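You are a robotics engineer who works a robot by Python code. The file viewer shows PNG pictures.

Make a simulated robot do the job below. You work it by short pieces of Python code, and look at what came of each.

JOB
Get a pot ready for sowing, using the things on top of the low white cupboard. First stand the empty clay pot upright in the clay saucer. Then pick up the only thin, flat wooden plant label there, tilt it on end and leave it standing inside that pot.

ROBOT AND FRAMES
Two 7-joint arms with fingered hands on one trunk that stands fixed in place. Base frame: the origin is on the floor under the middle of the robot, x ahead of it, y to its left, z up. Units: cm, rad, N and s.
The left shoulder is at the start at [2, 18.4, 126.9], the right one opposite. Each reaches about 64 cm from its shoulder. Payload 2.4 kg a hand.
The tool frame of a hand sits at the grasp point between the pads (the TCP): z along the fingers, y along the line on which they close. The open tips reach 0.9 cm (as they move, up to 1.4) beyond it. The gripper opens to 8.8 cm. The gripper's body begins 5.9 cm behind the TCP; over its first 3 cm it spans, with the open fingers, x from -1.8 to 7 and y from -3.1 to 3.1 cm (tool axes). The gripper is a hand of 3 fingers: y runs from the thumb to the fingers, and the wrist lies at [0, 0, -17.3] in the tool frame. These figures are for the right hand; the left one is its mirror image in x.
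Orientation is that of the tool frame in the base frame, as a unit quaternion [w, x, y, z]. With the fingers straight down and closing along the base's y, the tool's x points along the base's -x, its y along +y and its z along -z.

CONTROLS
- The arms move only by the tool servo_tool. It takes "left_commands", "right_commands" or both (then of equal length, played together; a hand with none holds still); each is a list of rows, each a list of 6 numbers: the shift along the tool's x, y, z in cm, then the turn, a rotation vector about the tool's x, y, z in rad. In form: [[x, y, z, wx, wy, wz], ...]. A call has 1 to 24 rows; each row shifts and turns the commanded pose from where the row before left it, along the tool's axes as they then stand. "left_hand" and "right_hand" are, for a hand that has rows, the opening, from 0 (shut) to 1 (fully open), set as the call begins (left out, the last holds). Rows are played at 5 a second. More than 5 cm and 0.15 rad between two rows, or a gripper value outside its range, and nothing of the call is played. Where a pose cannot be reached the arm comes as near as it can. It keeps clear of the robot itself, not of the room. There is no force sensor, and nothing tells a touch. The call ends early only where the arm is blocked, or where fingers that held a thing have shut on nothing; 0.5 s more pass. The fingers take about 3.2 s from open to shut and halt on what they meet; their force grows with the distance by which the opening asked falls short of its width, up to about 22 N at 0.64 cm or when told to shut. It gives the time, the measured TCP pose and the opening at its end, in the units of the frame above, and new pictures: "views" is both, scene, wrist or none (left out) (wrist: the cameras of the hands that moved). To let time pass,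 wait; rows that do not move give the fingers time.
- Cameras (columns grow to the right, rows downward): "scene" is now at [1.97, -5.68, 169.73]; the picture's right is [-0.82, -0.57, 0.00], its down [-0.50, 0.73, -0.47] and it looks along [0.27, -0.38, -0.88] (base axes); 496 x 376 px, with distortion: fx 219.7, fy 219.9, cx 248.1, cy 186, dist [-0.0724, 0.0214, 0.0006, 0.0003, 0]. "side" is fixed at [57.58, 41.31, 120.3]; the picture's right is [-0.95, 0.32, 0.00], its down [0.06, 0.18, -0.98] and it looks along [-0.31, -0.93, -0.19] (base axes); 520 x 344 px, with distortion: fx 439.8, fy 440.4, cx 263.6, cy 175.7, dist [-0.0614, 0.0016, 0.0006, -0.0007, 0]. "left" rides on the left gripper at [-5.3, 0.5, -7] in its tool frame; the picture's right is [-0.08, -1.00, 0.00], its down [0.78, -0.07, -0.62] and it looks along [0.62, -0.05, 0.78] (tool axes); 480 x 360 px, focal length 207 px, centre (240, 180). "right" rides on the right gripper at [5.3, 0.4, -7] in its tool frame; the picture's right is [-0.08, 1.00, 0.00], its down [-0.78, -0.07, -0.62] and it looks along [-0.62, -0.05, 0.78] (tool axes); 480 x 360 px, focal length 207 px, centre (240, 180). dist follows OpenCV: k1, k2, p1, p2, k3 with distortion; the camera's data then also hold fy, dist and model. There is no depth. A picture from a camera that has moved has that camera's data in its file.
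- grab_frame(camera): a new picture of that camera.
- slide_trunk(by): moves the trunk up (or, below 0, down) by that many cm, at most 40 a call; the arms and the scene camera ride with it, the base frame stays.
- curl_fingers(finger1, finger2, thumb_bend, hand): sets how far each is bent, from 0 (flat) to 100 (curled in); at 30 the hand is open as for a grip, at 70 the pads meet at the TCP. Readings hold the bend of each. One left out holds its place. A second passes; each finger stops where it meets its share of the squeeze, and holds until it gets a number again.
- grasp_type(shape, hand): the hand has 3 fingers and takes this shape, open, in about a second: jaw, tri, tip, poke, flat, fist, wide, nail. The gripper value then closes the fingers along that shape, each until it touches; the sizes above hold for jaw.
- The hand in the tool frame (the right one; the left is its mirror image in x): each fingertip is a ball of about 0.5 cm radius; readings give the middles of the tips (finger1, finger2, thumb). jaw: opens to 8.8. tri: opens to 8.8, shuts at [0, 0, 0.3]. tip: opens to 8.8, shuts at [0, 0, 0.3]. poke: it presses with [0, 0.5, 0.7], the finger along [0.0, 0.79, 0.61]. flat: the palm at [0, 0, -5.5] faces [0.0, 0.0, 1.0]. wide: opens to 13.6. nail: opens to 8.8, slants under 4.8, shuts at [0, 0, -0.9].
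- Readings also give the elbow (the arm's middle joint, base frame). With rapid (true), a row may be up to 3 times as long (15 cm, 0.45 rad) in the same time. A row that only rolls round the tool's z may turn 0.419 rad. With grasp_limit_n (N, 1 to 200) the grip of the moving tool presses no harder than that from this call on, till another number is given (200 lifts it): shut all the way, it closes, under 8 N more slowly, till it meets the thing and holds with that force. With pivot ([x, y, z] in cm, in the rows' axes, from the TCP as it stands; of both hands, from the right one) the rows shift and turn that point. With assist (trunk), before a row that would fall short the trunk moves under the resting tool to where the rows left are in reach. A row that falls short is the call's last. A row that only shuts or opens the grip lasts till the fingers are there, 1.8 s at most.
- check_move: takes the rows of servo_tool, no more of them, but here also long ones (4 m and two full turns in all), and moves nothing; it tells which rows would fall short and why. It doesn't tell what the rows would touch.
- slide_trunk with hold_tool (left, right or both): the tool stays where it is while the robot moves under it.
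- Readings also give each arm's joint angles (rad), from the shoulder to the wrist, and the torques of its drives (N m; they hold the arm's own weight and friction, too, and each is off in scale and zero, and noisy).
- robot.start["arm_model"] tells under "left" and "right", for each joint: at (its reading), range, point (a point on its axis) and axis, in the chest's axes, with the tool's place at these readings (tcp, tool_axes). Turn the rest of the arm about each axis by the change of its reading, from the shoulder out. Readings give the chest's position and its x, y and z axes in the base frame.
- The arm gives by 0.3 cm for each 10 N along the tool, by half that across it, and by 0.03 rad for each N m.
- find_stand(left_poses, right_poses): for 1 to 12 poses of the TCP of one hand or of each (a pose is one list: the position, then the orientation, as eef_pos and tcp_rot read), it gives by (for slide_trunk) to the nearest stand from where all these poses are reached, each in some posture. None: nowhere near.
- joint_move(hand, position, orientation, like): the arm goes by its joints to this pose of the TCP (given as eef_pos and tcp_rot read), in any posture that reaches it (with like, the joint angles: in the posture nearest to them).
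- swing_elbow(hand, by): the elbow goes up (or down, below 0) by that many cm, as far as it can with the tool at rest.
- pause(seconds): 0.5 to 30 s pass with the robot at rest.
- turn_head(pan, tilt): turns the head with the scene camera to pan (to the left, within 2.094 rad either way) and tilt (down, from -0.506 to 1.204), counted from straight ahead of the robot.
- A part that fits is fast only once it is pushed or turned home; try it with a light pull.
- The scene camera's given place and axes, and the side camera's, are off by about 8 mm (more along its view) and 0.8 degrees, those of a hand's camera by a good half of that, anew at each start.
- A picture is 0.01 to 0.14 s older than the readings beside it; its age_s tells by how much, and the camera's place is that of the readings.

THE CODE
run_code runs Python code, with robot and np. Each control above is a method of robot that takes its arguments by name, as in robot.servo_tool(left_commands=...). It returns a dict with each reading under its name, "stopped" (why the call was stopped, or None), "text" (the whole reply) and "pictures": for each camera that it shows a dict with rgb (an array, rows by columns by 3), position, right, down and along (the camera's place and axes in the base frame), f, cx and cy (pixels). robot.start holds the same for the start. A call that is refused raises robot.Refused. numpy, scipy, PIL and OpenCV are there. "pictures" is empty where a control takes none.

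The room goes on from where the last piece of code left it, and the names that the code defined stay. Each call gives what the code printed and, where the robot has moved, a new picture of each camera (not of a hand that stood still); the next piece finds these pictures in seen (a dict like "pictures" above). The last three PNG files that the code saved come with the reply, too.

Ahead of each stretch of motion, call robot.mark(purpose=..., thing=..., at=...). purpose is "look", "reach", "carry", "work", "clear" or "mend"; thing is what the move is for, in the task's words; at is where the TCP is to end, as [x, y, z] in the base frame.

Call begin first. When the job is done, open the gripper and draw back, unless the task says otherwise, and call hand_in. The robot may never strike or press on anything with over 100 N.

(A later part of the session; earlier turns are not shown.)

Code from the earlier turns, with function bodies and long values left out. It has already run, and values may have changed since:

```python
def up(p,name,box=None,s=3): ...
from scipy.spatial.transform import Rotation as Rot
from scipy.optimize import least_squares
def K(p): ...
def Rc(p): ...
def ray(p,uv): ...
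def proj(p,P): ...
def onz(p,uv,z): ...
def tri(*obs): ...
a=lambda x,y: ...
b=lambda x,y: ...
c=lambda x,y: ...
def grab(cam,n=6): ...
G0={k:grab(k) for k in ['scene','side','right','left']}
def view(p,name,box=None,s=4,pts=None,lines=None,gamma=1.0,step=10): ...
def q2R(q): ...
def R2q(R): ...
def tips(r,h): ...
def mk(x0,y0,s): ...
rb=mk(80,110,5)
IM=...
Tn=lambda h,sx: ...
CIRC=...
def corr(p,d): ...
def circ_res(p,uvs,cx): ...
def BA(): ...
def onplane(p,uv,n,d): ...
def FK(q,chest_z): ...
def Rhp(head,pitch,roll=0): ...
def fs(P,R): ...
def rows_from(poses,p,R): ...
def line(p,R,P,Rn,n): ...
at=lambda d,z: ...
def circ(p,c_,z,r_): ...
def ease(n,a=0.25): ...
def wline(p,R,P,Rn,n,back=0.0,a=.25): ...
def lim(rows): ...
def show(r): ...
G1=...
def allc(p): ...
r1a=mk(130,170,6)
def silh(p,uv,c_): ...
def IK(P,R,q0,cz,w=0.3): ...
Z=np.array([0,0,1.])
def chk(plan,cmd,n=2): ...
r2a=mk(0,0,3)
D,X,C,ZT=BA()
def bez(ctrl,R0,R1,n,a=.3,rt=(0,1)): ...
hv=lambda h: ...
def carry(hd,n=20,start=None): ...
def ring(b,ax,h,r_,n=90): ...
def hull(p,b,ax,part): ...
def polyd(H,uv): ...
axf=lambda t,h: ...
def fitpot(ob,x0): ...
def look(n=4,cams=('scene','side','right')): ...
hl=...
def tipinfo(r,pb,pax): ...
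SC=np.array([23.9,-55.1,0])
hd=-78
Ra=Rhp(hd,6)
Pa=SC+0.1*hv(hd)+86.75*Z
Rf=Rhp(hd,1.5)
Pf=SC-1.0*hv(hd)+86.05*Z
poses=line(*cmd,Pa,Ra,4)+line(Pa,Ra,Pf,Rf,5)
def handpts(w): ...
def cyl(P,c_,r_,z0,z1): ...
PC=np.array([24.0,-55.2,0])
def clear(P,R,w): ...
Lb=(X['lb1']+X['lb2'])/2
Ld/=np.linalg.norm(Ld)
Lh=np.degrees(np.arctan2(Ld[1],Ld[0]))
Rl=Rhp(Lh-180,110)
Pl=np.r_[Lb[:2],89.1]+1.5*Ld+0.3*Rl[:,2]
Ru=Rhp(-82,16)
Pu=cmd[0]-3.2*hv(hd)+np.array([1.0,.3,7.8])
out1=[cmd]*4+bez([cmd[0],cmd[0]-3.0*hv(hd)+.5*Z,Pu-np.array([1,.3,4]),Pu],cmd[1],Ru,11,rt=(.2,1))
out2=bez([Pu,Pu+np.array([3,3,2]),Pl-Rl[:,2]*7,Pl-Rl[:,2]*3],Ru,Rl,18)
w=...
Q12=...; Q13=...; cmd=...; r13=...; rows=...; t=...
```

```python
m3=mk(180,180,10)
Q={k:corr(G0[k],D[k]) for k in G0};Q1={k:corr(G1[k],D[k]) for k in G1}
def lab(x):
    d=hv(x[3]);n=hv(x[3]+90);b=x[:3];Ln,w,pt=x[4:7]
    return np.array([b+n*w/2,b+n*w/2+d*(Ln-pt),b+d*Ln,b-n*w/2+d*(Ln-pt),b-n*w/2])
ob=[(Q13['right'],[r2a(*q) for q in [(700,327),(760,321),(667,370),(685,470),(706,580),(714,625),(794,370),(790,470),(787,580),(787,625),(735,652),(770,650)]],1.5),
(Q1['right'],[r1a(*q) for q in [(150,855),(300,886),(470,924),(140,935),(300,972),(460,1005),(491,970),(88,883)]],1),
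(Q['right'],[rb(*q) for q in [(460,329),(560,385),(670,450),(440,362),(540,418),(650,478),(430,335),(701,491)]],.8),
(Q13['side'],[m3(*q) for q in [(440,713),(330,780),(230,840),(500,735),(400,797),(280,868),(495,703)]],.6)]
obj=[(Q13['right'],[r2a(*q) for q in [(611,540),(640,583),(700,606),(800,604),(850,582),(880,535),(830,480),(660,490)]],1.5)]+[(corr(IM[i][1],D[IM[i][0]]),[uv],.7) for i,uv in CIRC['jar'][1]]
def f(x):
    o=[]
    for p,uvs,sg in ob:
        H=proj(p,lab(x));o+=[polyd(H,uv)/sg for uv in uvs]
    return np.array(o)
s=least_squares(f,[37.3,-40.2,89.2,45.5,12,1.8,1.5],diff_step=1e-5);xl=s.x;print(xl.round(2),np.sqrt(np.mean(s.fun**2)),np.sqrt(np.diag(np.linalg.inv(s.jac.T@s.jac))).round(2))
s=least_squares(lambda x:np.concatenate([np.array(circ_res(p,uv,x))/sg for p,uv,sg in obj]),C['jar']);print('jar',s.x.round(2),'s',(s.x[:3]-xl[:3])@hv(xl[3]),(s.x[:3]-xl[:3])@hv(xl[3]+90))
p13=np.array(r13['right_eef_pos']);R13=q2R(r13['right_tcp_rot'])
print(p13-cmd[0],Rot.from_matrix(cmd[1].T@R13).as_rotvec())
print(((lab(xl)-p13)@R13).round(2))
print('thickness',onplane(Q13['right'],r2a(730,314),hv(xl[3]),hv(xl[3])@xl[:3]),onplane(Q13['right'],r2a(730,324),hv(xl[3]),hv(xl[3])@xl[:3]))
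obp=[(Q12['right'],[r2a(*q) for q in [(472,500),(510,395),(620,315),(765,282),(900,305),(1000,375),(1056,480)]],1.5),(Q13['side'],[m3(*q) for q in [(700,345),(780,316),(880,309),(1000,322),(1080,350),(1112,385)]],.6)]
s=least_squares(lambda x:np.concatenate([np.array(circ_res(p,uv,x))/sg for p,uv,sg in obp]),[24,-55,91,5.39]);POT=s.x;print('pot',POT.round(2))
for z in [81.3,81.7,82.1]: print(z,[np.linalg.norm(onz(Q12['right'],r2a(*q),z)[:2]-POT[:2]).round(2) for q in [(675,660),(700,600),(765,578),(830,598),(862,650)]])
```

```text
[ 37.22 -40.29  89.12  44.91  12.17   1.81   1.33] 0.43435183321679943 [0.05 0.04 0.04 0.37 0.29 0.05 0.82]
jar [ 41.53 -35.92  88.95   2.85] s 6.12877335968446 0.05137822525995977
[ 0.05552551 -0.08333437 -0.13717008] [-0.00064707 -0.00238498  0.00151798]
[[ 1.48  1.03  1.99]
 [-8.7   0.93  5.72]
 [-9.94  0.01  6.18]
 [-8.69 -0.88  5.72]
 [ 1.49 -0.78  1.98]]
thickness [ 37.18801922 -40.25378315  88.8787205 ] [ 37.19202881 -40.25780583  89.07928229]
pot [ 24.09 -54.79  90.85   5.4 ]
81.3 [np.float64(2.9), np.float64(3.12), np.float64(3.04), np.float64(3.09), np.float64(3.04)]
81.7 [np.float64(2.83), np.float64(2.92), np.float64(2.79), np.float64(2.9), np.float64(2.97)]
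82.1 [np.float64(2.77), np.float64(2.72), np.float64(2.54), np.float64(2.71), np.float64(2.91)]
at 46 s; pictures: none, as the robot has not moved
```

```python
cmd=((cmd[0]+p13)/2,cmd[1])
Ld=hv(xl[3]);Rl=Rhp(xl[3]-180,93)
Pl=np.r_[xl[:2],88.97]+1.5*Ld-0.32*Rl[:,2]
poses=wline(*cmd,Pl,Rl,7,a=.35);rows=rows_from(poses,*cmd)
print(Pl,clear(Pl,Rl,3.7),clear(Pl,Rl,1.8))
t=robot.check_move(right_commands=rows)['text'];print(t)
if t.startswith('every'):
    robot.mark(purpose='reach',thing='wooden plant label',at=Pl.round(1).tolist())
    r=robot.servo_tool(right_commands=rows,right_hand=0.21);show(r)
    cmd=poses[-1];r14=r;Q14=look(6)
    LL=np.vstack([lab(xl),lab(xl)[:1]])
    view(Q14['right'],'b.png',(120,80,380,290),5,proj(Q14['right'],tips(r,'right')),[proj(Q14['right'],LL)],gamma=.6,step=20)
    view(Q14['side'],'c.png',(195,220,265,280),16,proj(Q14['side'],tips(r,'right')),[proj(Q14['side'],LL)],gamma=.6)
    view(Q14['scene'],'a.png',(180,85,250,145),16,proj(Q14['scene'],tips(r,'right')),[proj(Q14['scene'],LL)],gamma=.6)
    print(tips(r,'right'))
```

```text
[ 38.27188179 -39.24012163  89.28956145] {'collar': 10.1, 'body': 12.2, 'saucer': 13.9, 'sjar': 4.1, 'jar': 0.9, 'green': 8.5} {'collar': 10.1, 'body': 12.2, 'saucer': 13.9, 'sjar': 4.2, 'jar': 0.5, 'green': 8.5}
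every row is in reach
right fingertips at the last pose, as now bent (base frame): [[36.0, -38.2, 88.8], [37.2, -37.1, 89.0], [40.0, -41.1, 89.0]]
stopped None
time_s 47.4
right_eef_pos [38.26, -39.3, 89.29]
right_tcp_rot [0.026, -0.384, 0.923, 0.009]
right_width 2.79
right_bend [57.0, 57.0, 57.0]
right_fingertips [[0.74, 1.95, 0.45], [-0.82, 1.87, 0.32], [-0.02, -2.06, 0.32]]
right_joint angles [2.424, 0.579, -0.04, 0.998, -0.356, -1.321, -2.71]
right_joint torques [5.87, -3.71, 1.07, -2.27, 0.15, -0.01, -0.05]
right_elbow [16.97, -31.63, 108.95]
chest position [-0.05, -0.11, 95.92]
[[ 36.37468839 -38.43299166  88.79351568]
 [ 37.52398051 -37.38920321  89.00923149]
 [ 39.74823703 -40.72636338  88.97849067]]
at 47 s; pictures: scene, right, side, b.png, c.png, a.png
```

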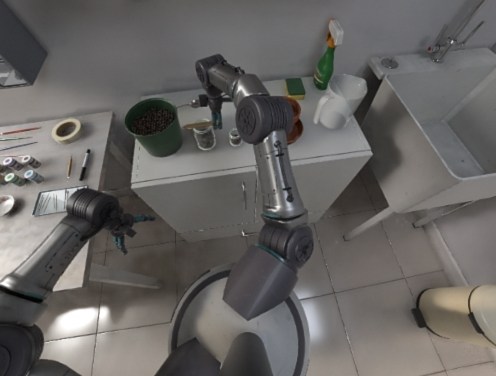

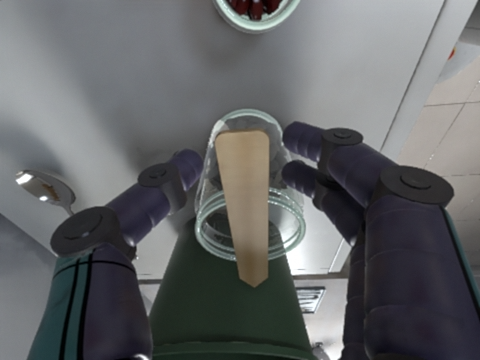

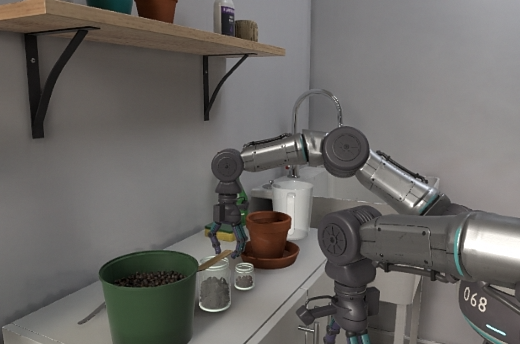

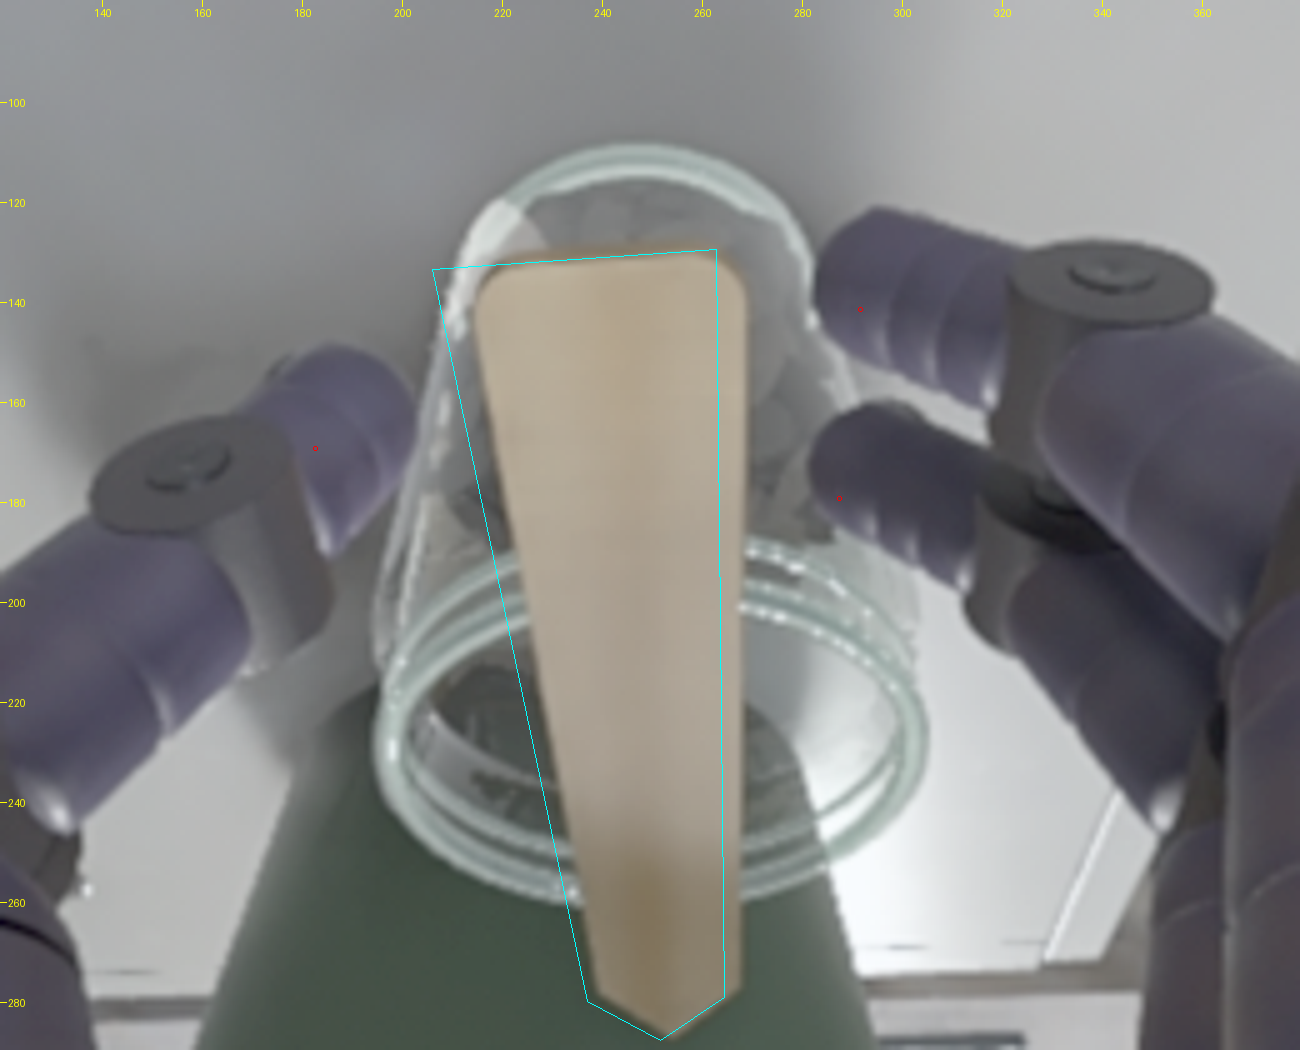

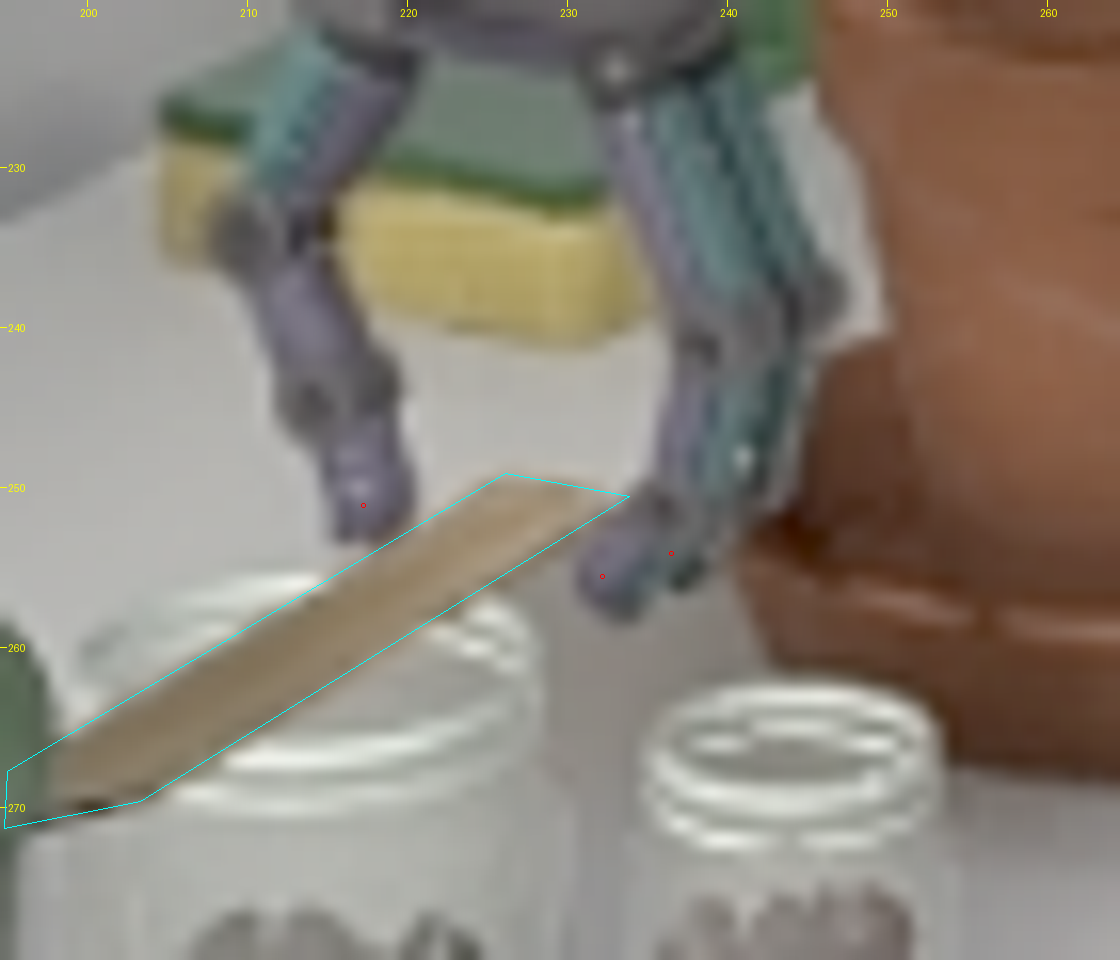

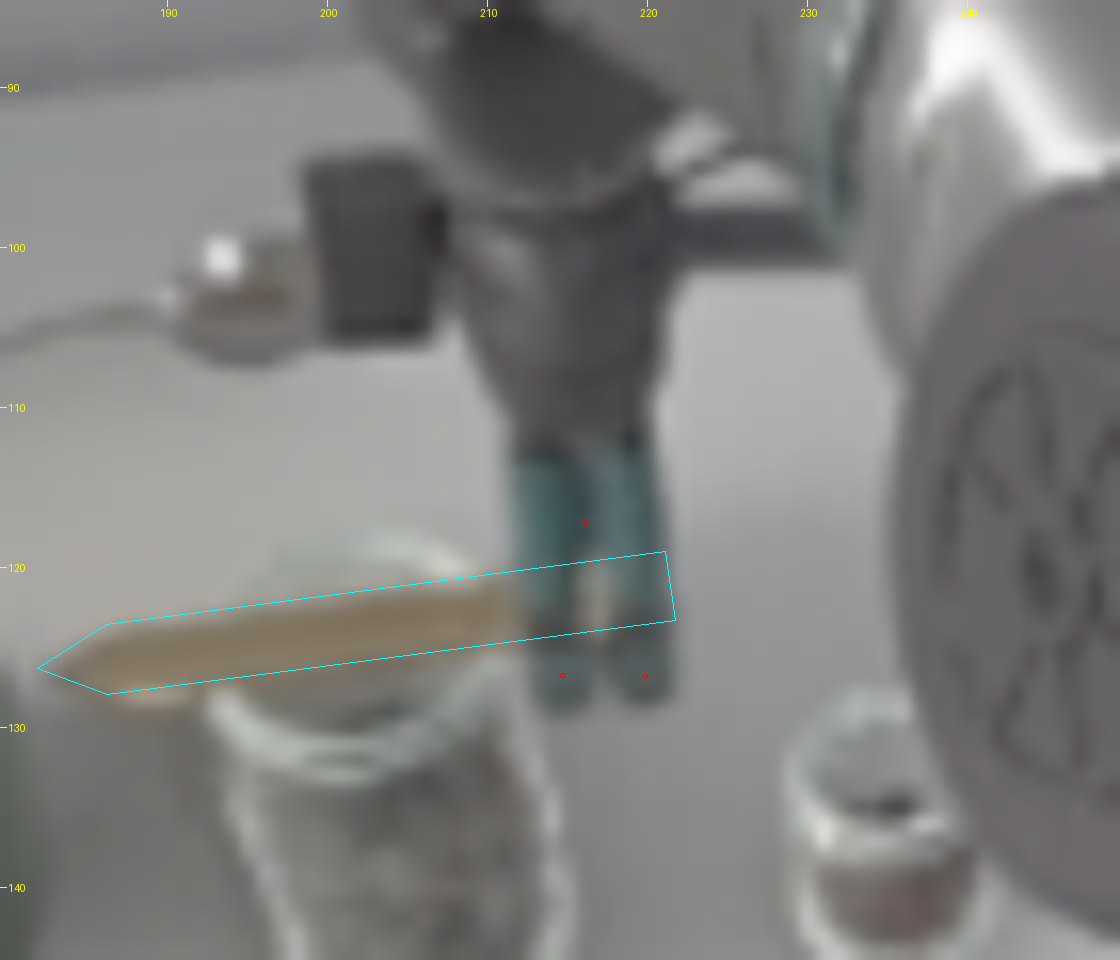

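```python
Pl=cmd[0]+0.22*Ld+0.06*Z
rows=rows_from([(Pl,Rl)],*cmd)+[[0]*6]*7
robot.mark(purpose='reach',thing='wooden plant label',at=Pl.round(1).tolist())
r=robot.servo_tool(right_commands=rows,right_hand=0.0,grasp_limit_n=5);show(r)
cmd=(Pl,Rl);r15=r;Q15=look(6)
view(Q15['right'],'b.png',(120,80,380,290),5,proj(Q15['right'],tips(r,'right')),[proj(Q15['right'],LL)],gamma=.6,step=20)
view(Q15['side'],'c.png',(195,220,265,280),16,proj(Q15['side'],tips(r,'right')),[proj(Q15['side'],LL)],gamma=.6)
```

```text
stopped None
time_s 49.5
right_eef_pos [38.35, -39.21, 89.34]
right_tcp_rot [0.025, -0.384, 0.923, 0.011]
right_width 0.0
right_bend [71.0, 71.0, 70.0]
right_fingertips [[0.84, 0.25, 0.39], [-0.77, 0.26, 0.42], [-0.09, -0.35, 0.34]]
right_joint angles [2.416, 0.576, -0.035, 0.984, -0.353, -1.328, -2.71]
right_joint torques [6.07, -3.27, 0.83, -2.21, 0.08, -0.02, -0.01]
right_elbow [17.37, -31.53, 109.27]
chest position [-0.04, -0.11, 95.92]
at 49 s; pictures: scene, right, side, b.png, c.png
```

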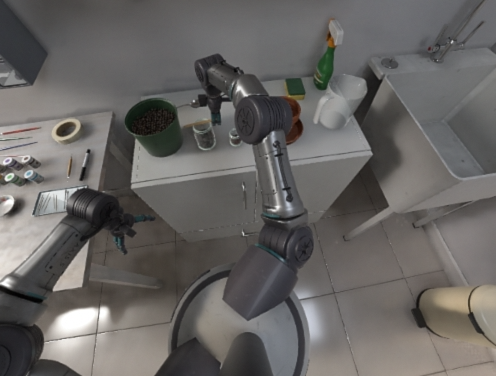

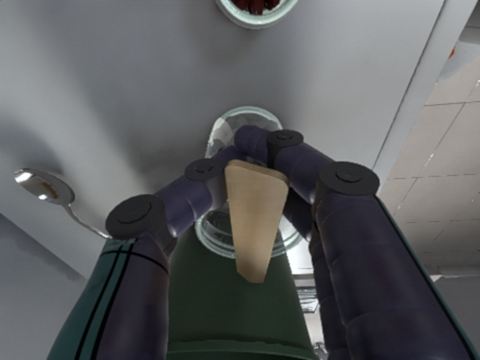

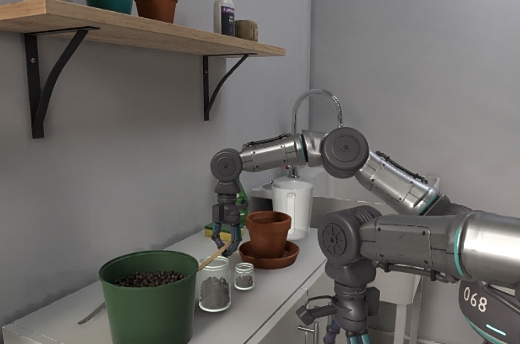

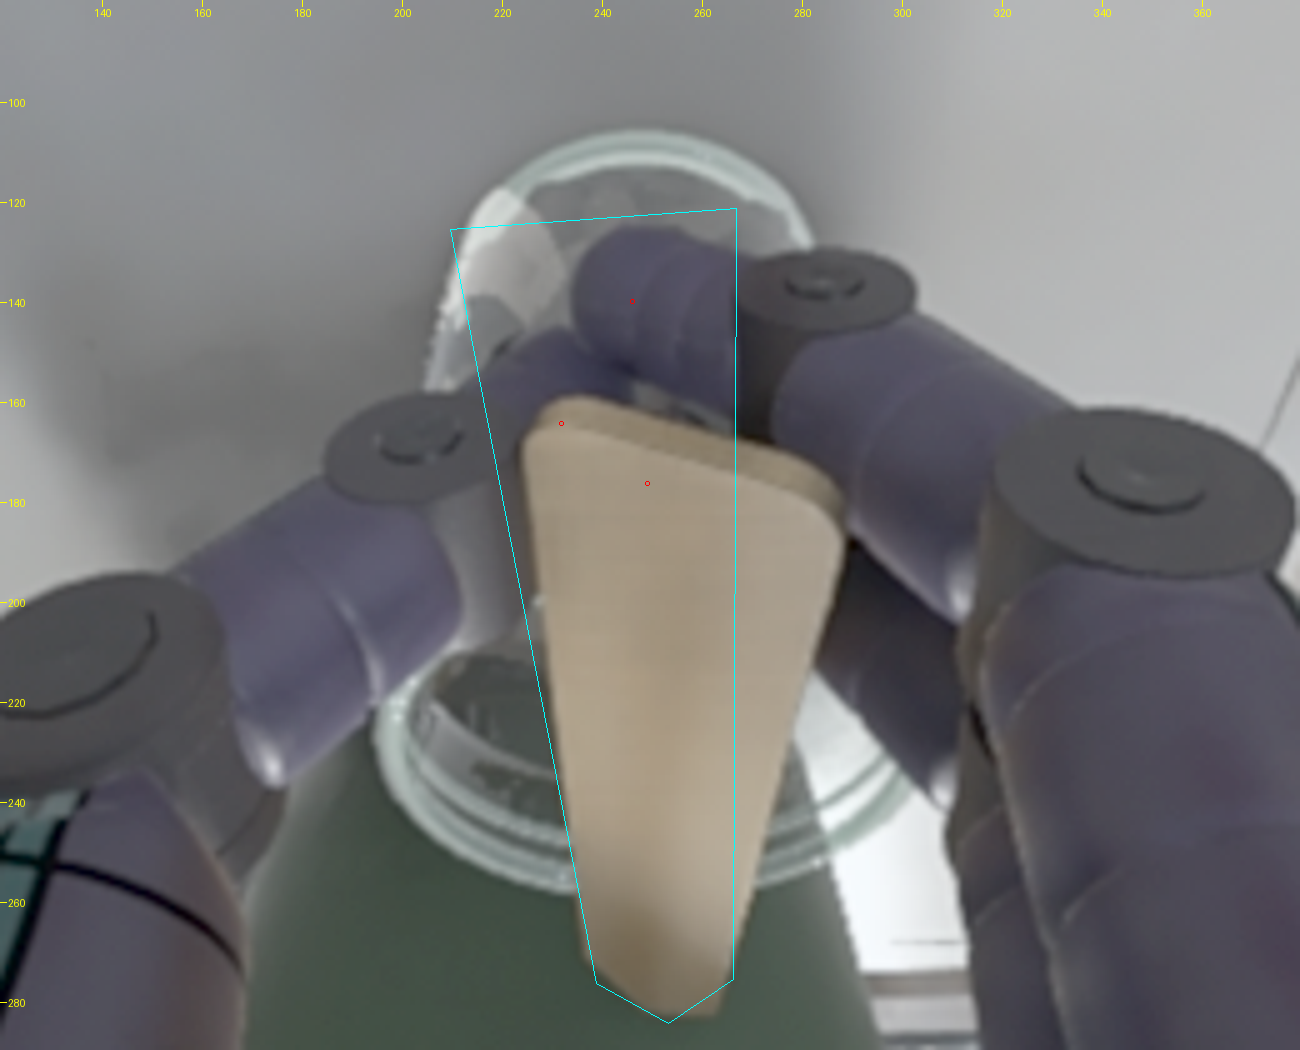

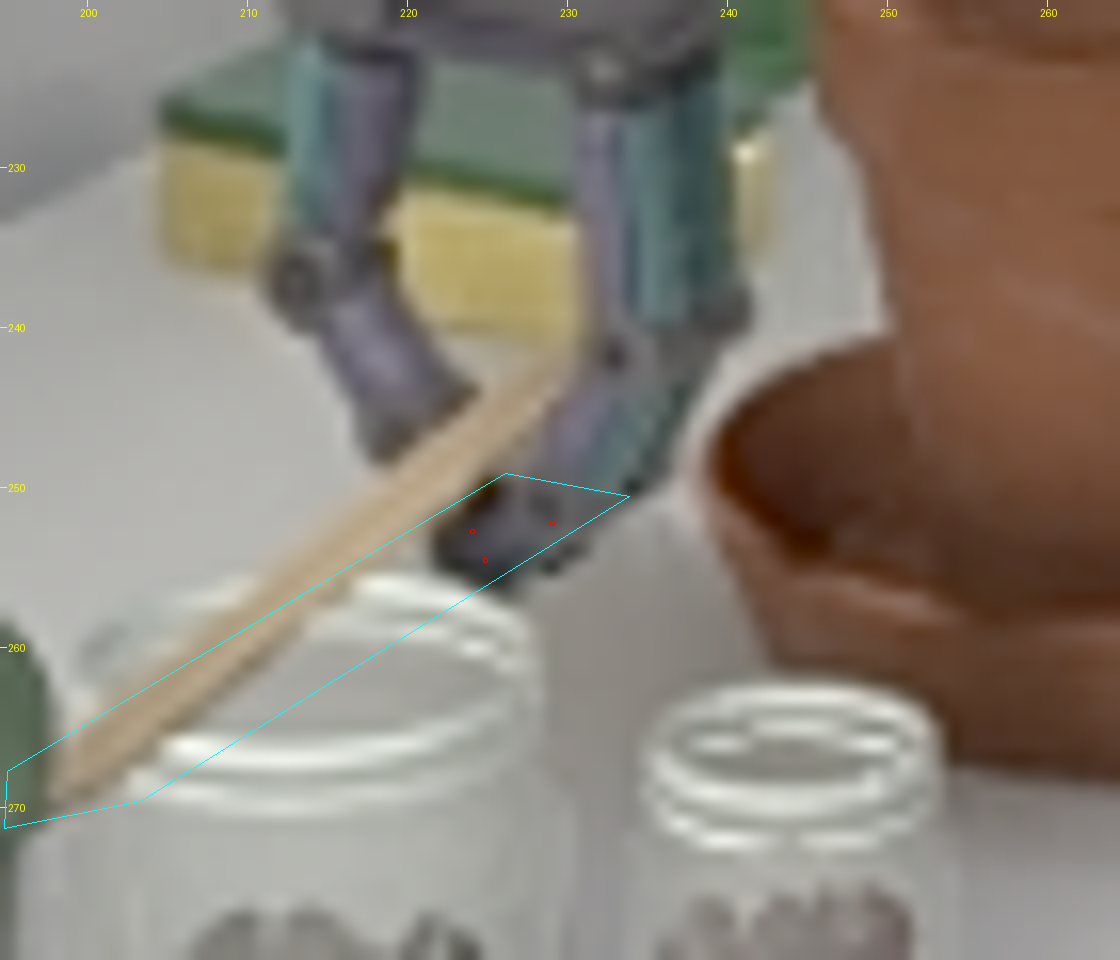

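```python
def Rflat(Lh,alpha,beta):
    R=Rhp(Lh-alpha,0,90)
    return Rot.from_rotvec(hv(Lh)*np.radians(beta)).as_matrix()@R
Rk=Rflat(xl[3],65,8);print(Rk.round(2))
Pk=np.r_[xl[:2],89.25]+1.35*Ld-0.36*Rk[:,2]
ld_t=Rk.T@Ld;print(ld_t)
def Rfin(hd,side=16,fwd=3):
    R=Rhp(hd,25+fwd);return Rot.from_rotvec(-hv(hd)*np.radians(side)).as_matrix()@R
for hd in [-40,-50,-60,-70]:
    Rf=Rfin(hd);d=Rf@ld_t;o=-d*np.array([1,1,0]);o/=np.linalg.norm(o)
    tipP=np.r_[POT[:2],81.8]+1.2*o;Pf=tipP-d*10.75-.36*Rf[:,2]
    pl=line(*cmd,Pk,Rk,7)+[(Pk+3*Z,Rk)]
    pl+=line(*pl[-1],Pf+11*Z,Rf,12)
    pl+=line(*pl[-1],Pf,Rf,3)+[(Pf-4*Rf[:,2]+2*Z,Rf)]
    print(hd,d.round(2),Pf.round(1),robot.check_move(right_commands=rows_from(pl,*cmd))['text'].split('\n')[0])
    q=np.array(r15['right_joint angles'])
    for i,(P,R) in enumerate(pl):
        q,e=IK(P,R,q,95.9)
        if i in (3,6,10,13,16,19,22): print('  ',i+1,P.round(1),q.round(2),round(e,2),FK(q,95.9)[2][3].round(1))
```

```text
[[-0.35 -0.1   0.93]
 [-0.94  0.1  -0.34]
 [-0.06 -0.99 -0.13]]
[-9.06307787e-01 -1.96167622e-16  4.22618262e-01]
-40 [-0.22 -0.18 -0.96] [ 27.1 -51.9  92.3] every row is in reach
   4 [ 38.1 -39.2  89.3] [ 2.77  0.27 -0.5   2.   -0.54  0.16 -2.56] 0.01 [ 12.4 -26.  116.3]
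   7 [ 37.8 -39.2  89.3] [ 2.48  0.3  -0.57  2.22 -0.3   1.28 -2.88] 0.0 [ 17.5 -26.7 112.3]
   11 [ 35.2 -42.4  95. ] [ 2.68  0.08 -0.87  2.21 -0.64  0.94 -2.92] 0.0 [ 14.  -22.4 116.4]
   14 [ 32.5 -45.6  97.8] [ 2.7  -0.02 -1.06  2.11 -0.97  0.78 -2.99] 0.0 [ 13.4 -20.2 117. ]
   17 [ 29.8 -48.7 100.5] [ 2.43 -0.14 -1.42  2.01 -1.17  0.94 -2.99] 0.01 [ 18.  -17.7 113.8]
   20 [ 27.1 -51.9 103.3] [ 1.8   0.03 -2.06  1.93 -0.96  1.46 -2.99] 0.01 [ 24.9 -21.5 102.4]
   23 [ 27.1 -51.9  92.3] [ 1.37  0.03 -1.89  2.13 -0.54  1.5  -2.99] 0.0 [ 25.5 -21.5  92. ]
-50 [-0.24 -0.14 -0.96] [ 27.6 -52.5  92.3] every row is in reach
   4 [ 38.1 -39.2  89.3] [ 2.77  0.27 -0.5   2.   -0.54  0.16 -2.56] 0.01 [ 12.4 -26.  116.3]
   7 [ 37.8 -39.2  89.3] [ 2.48  0.3  -0.57  2.22 -0.3   1.28 -2.88] 0.0 [ 17.5 -26.7 112.3]
   11 [ 35.3 -42.5  95. ] [ 2.7   0.07 -0.85  2.2  -0.62  0.86 -2.9 ] 0.0 [ 13.8 -22.  116.6]
   14 [ 32.7 -45.8  97.8] [ 2.73 -0.03 -1.    2.09 -0.96  0.61 -2.94] 0.0 [ 12.8 -19.9 117.3]
   17 [ 30.2 -49.2 100.5] [ 2.7  -0.09 -1.12  1.98 -1.29  0.46 -2.98] 0.0 [ 13.2 -18.7 117.2]
   20 [ 27.6 -52.5 103.3] [ 2.14 -0.15 -1.71  1.89 -1.25  0.89 -2.99] 0.02 [ 22.1 -17.3 109.1]
   23 [ 27.6 -52.5  92.3] [ 1.55 -0.11 -1.77  2.09 -0.71  1.15 -2.99] 0.0 [ 26.  -18.5  95.9]
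-60 [-0.26 -0.09 -0.96] [ 28.  -53.1  92.3] every row is in reach
   4 [ 38.1 -39.2  89.3] [ 2.77  0.27 -0.5   2.   -0.54  0.16 -2.56] 0.01 [ 12.4 -26.  116.3]
   7 [ 37.8 -39.2  89.3] [ 2.48  0.3  -0.57  2.22 -0.3   1.28 -2.88] 0.0 [ 17.5 -26.7 112.3]
   11 [ 35.4 -42.7  95. ] [ 2.71  0.06 -0.83  2.18 -0.6   0.79 -2.88] 0.0 [ 13.6 -21.7 116.8]
   14 [ 32.9 -46.2  97.8] [ 2.77 -0.02 -0.93  2.05 -0.96  0.44 -2.89] 0.0 [ 12.1 -20.  117.7]
   17 [ 30.4 -49.6 100.5] [ 2.94  0.08 -0.83  1.92 -1.38 -0.04 -2.99] 0.02 [  8.5 -22.3 118.7]
   20 [ 28.  -53.1 103.3] [ 2.55 -0.13 -1.22  1.82 -1.83  0.23 -2.63] 0.02 [ 16.1 -17.8 115.4]
   23 [ 28.  -53.1  92.3] [ 1.79 -0.18 -1.55  2.02 -0.85  0.72 -2.99] 0.01 [ 25.4 -16.8 101.2]
-70 [-0.28 -0.04 -0.96] [ 28.2 -53.8  92.3] every row is in reach
   4 [ 38.1 -39.2  89.3] [ 2.77  0.27 -0.5   2.   -0.54  0.16 -2.56] 0.01 [ 12.4 -26.  116.3]
   7 [ 37.8 -39.2  89.3] [ 2.48  0.3  -0.57  2.22 -0.3   1.28 -2.88] 0.0 [ 17.5 -26.7 112.3]
   11 [ 35.4 -42.9  95. ] [ 2.72  0.05 -0.82  2.17 -0.59  0.71 -2.86] 0.0 [ 13.3 -21.5 116.9]
   14 [ 33.  -46.5  97.8] [ 2.82  0.02 -0.85  2.01 -0.94  0.25 -2.89] 0.0 [ 11.2 -20.8 118. ]
   17 [ 30.6 -50.2 100.5] [ 2.96  0.16 -0.7   1.85 -1.33 -0.3  -2.99] 0.26 [  8.2 -23.9 118.5]
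   20 [ 28.2 -53.8 103.3] [ 2.78  0.05 -0.86  1.82 -1.57 -0.34 -2.99] 1.95 [ 11.9 -21.6 117.6]
   23 [ 28.2 -53.8  92.3] [ 2.66  0.27 -0.7   1.9  -2.   -0.55 -2.53] 0.01 [ 14.1 -26.4 115.1]
at 49 s; pictures: scene, side
```

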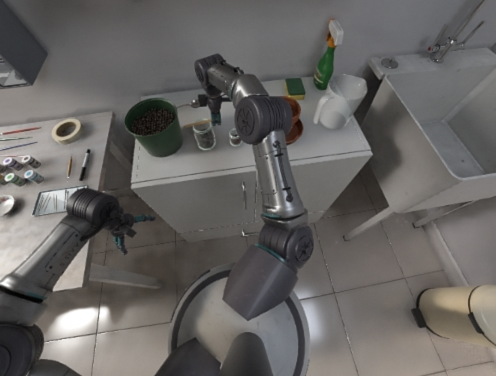

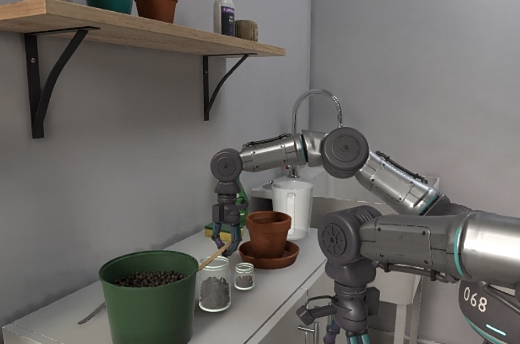

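```python
P_=cmd[0]-0.4*Z-0.25*Ld
poses=line(*cmd,P_,cmd[1],2)+[(P_,cmd[1])]*6
robot.mark(purpose='mend',thing='wooden plant label',at=P_.round(1).tolist())
r=robot.servo_tool(right_commands=rows_from(poses,*cmd),right_hand=0.32);show(r)
cmd=poses[-1];r16=r;Q16=look(6)
view(Q16['right'],'b.png',(120,80,380,300),5,proj(Q16['right'],tips(r,'right')),[proj(Q16['right'],LL)],gamma=.6,step=20)
view(Q16['side'],'c.png',(195,220,265,280),16,proj(Q16['side'],tips(r,'right')),[proj(Q16['side'],LL)],gamma=.6)
```

```text
stopped None
time_s 51.2
right_eef_pos [38.07, -39.38, 88.98]
right_tcp_rot [0.026, -0.384, 0.923, 0.011]
right_width 4.4
right_bend [50.0, 50.0, 50.0]
right_fingertips [[0.75, 2.72, 0.38], [-0.74, 2.77, 0.33], [0.01, -2.81, 0.3]]
right_joint angles [2.429, 0.585, -0.044, 1.014, -0.36, -1.307, -2.709]
right_joint torques [5.96, -3.35, 0.87, -2.15, 0.06, -0.01, -0.01]
right_elbow [17.11, -31.84, 109.09]
chest position [-0.04, -0.11, 95.92]
at 51 s; pictures: scene, right, side, b.png, c.png
```

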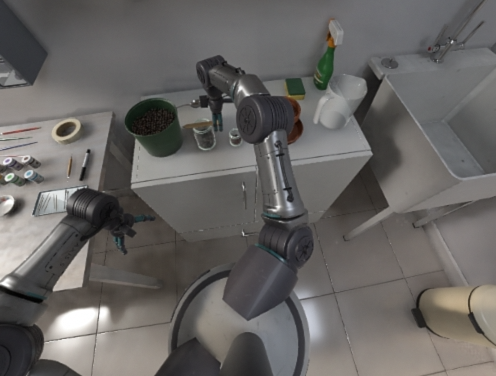

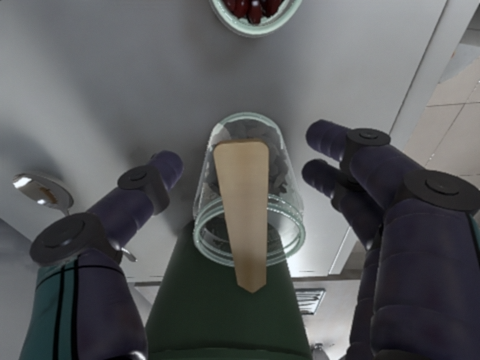

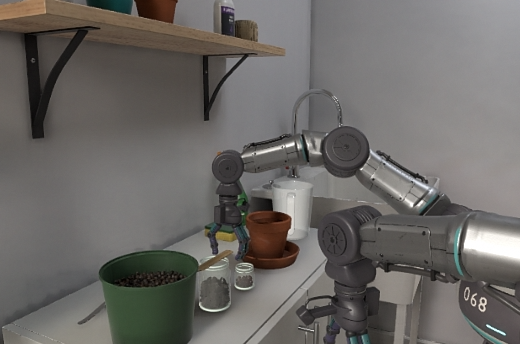

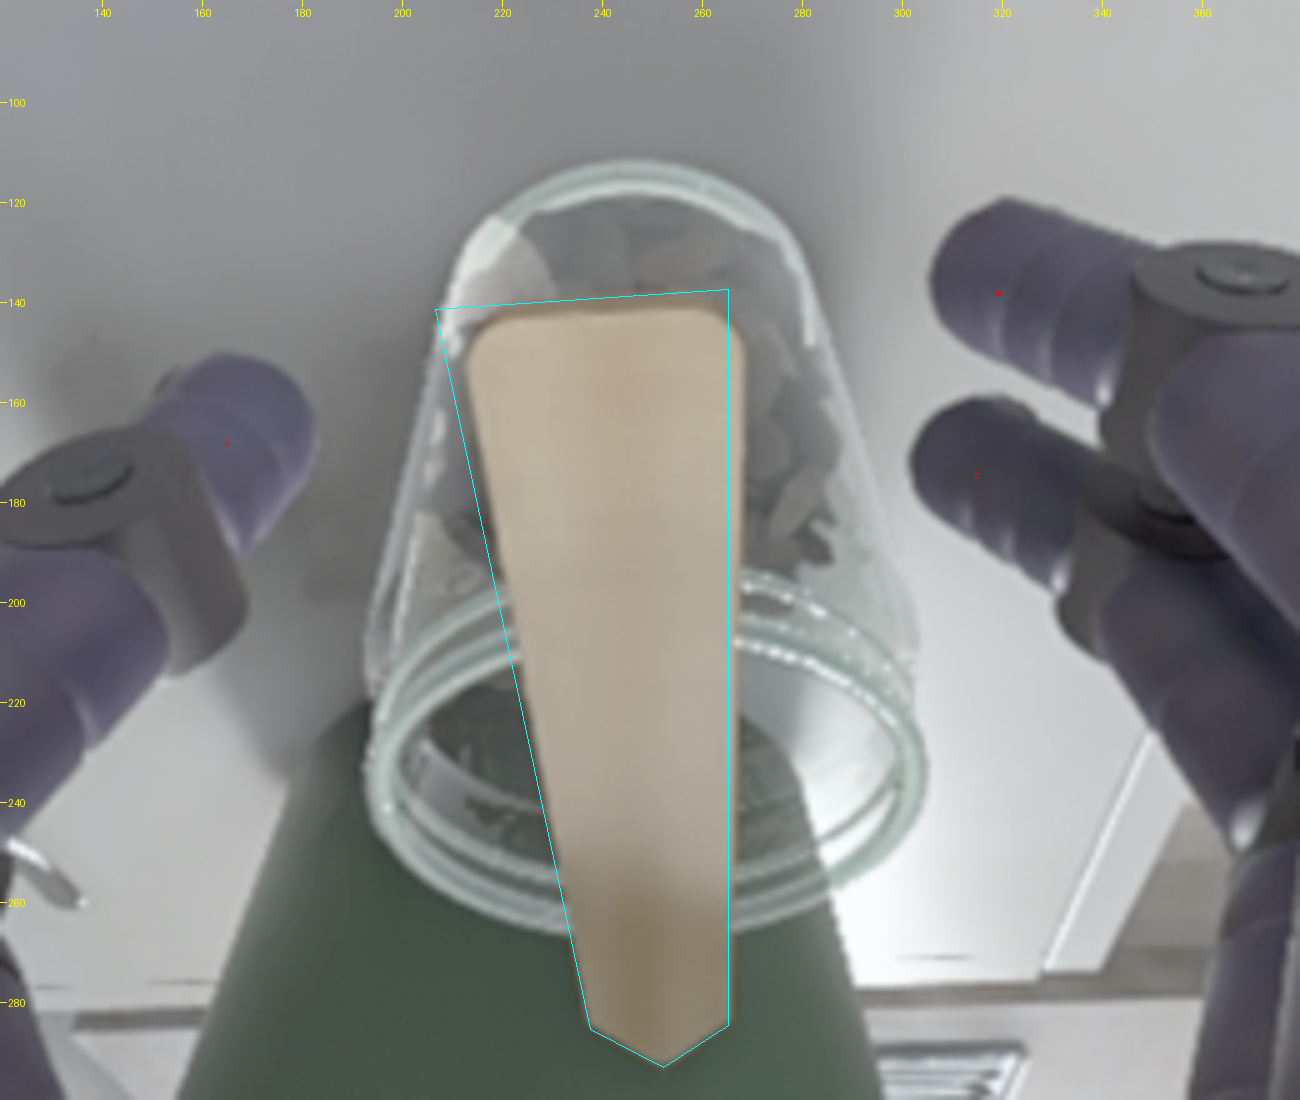

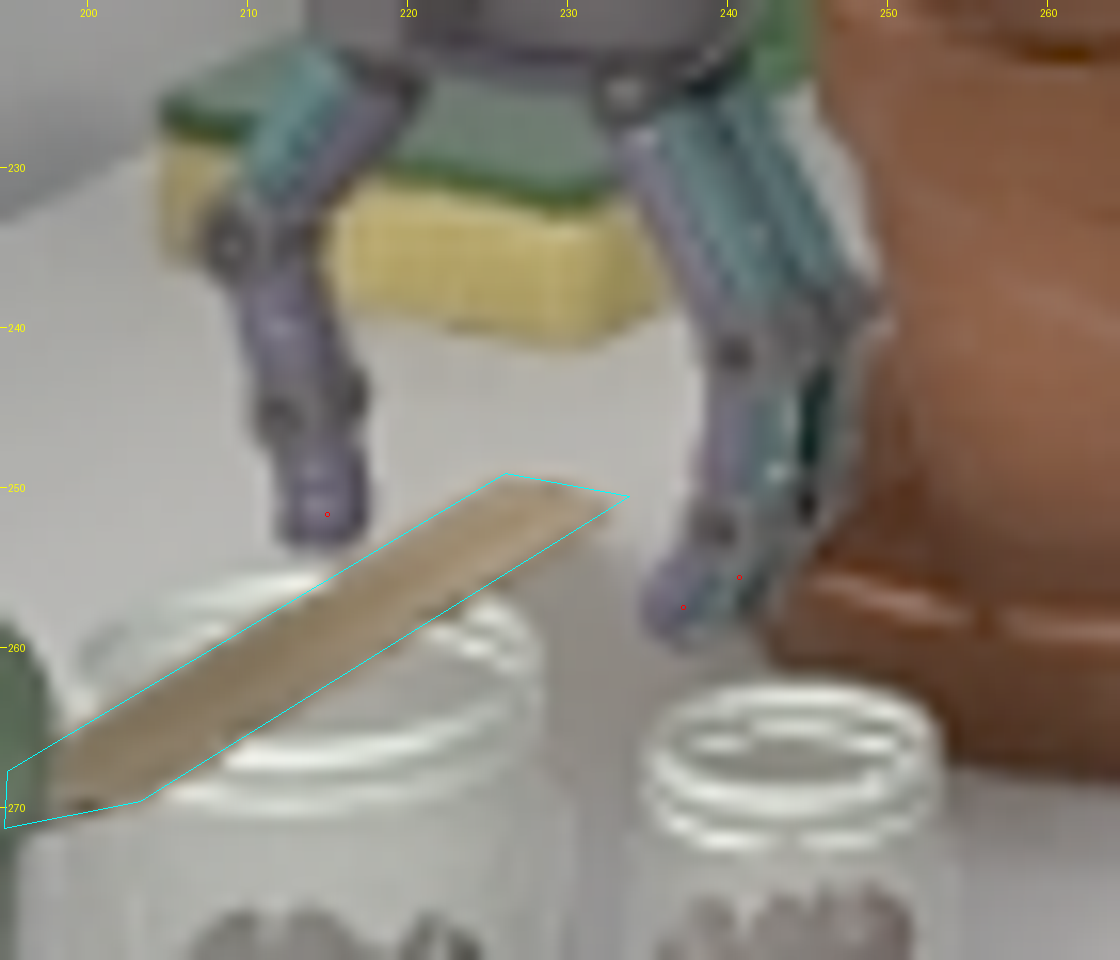

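```python
Lc=np.r_[xl[:2],89.03]+0.1*hv(xl[3]+90)
Pk=Lc+0.25*Z+1.2*Ld-0.36*Rk[:,2]
poses=wline(*cmd,Pk,Rk,15,back=-0.36,a=.3);rows=rows_from(poses,*cmd);print(lim(rows))
def labclear(P,R,w):
    H=handpts(w);Y=(P+H[:,:3]@R.T-Lc)@np.c_[Ld,hv(xl[3]+90),Z]
    d=np.maximum(np.abs(Y-[6.05,0,0])-[6.05,.9,.1],0);return round(float((np.linalg.norm(d,axis=1)-H[:,3]).min()),2)
for P,R in poses[::2]: print(clear(P,R,4.0),labclear(P,R,4.0))
t=robot.check_move(right_commands=rows)['text'];print(t)
if t.startswith('every'):
    robot.mark(purpose='mend',thing='wooden plant label',at=Pk.round(1).tolist())
    r=robot.servo_tool(right_commands=rows,right_hand=0.27);show(r)
    cmd=poses[-1];r17=r;Q17=look(6)
    view(Q17['right'],'b.png',(120,80,380,300),5,proj(Q17['right'],tips(r,'right')),[proj(Q17['right'],LL)],gamma=.6,step=20)
    view(Q17['side'],'c.png',(195,220,275,290),14,proj(Q17['side'],tips(r,'right')),[proj(Q17['side'],LL)],gamma=.6)
    view(Q17['scene'],'a.png',(180,95,260,165),14,proj(Q17['scene'],tips(r,'right')),[proj(Q17['scene'],LL)],gamma=.6)
    print((tips(r,'right')-Lc)@np.c_[Ld,hv(xl[3]+90),Z])
```

```text
(np.float64(0.07), np.float64(0.125), 15)
{'collar': 9.9, 'body': 11.9, 'saucer': 13.7, 'sjar': 3.7, 'jar': 1.0, 'green': 8.5} 0.9
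{'collar': 9.6, 'body': 11.7, 'saucer': 13.6, 'sjar': 3.4, 'jar': 1.1, 'green': 9.1} 0.93
{'collar': 9.1, 'body': 11.1, 'saucer': 13.2, 'sjar': 3.0, 'jar': 1.1, 'green': 10.0} 0.99
{'collar': 8.6, 'body': 10.4, 'saucer': 12.2, 'sjar': 2.6, 'jar': 1.0, 'green': 10.5} 1.06
{'collar': 8.1, 'body': 9.7, 'saucer': 11.0, 'sjar': 2.5, 'jar': 0.8, 'green': 10.5} 1.16
{'collar': 7.7, 'body': 8.9, 'saucer': 9.7, 'sjar': 2.4, 'jar': 0.7, 'green': 10.4} 1.26
{'collar': 7.5, 'body': 8.4, 'saucer': 8.6, 'sjar': 2.3, 'jar': 0.6, 'green': 10.3} 1.37
{'collar': 7.3, 'body': 8.2, 'saucer': 8.1, 'sjar': 2.1, 'jar': 0.5, 'green': 10.3} 1.41
every row is in reach
right fingertips at the last pose, as now bent (base frame): [[37.4, -40.0, 86.6], [37.9, -38.4, 86.7], [38.2, -39.7, 92.1]]
stopped None
time_s 54.7
right_eef_pos [37.73, -39.17, 89.41]
right_tcp_rot [0.394, -0.415, 0.625, -0.531]
right_width 3.74
right_bend [53.0, 53.0, 53.0]
right_fingertips [[0.82, 2.31, 0.37], [-0.81, 2.44, 0.38], [-0.04, -2.5, 0.3]]
right_joint angles [2.356, 0.108, -0.686, 2.234, -0.272, 1.347, -2.644]
right_joint torques [4.91, -1.84, -1.43, -1.35, 0.18, 0.29, -0.06]
right_elbow [20.23, -22.71, 110.92]
chest position [-0.05, -0.11, 95.86]
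[[ 0.54800491 -0.03069304 -1.99750997]
 [ 2.02819129  0.66274951 -2.04317935]
 [ 1.32801095 -0.25953317  2.82118516]]
at 55 s; pictures: scene, right, side, b.png, c.png, a.png
```

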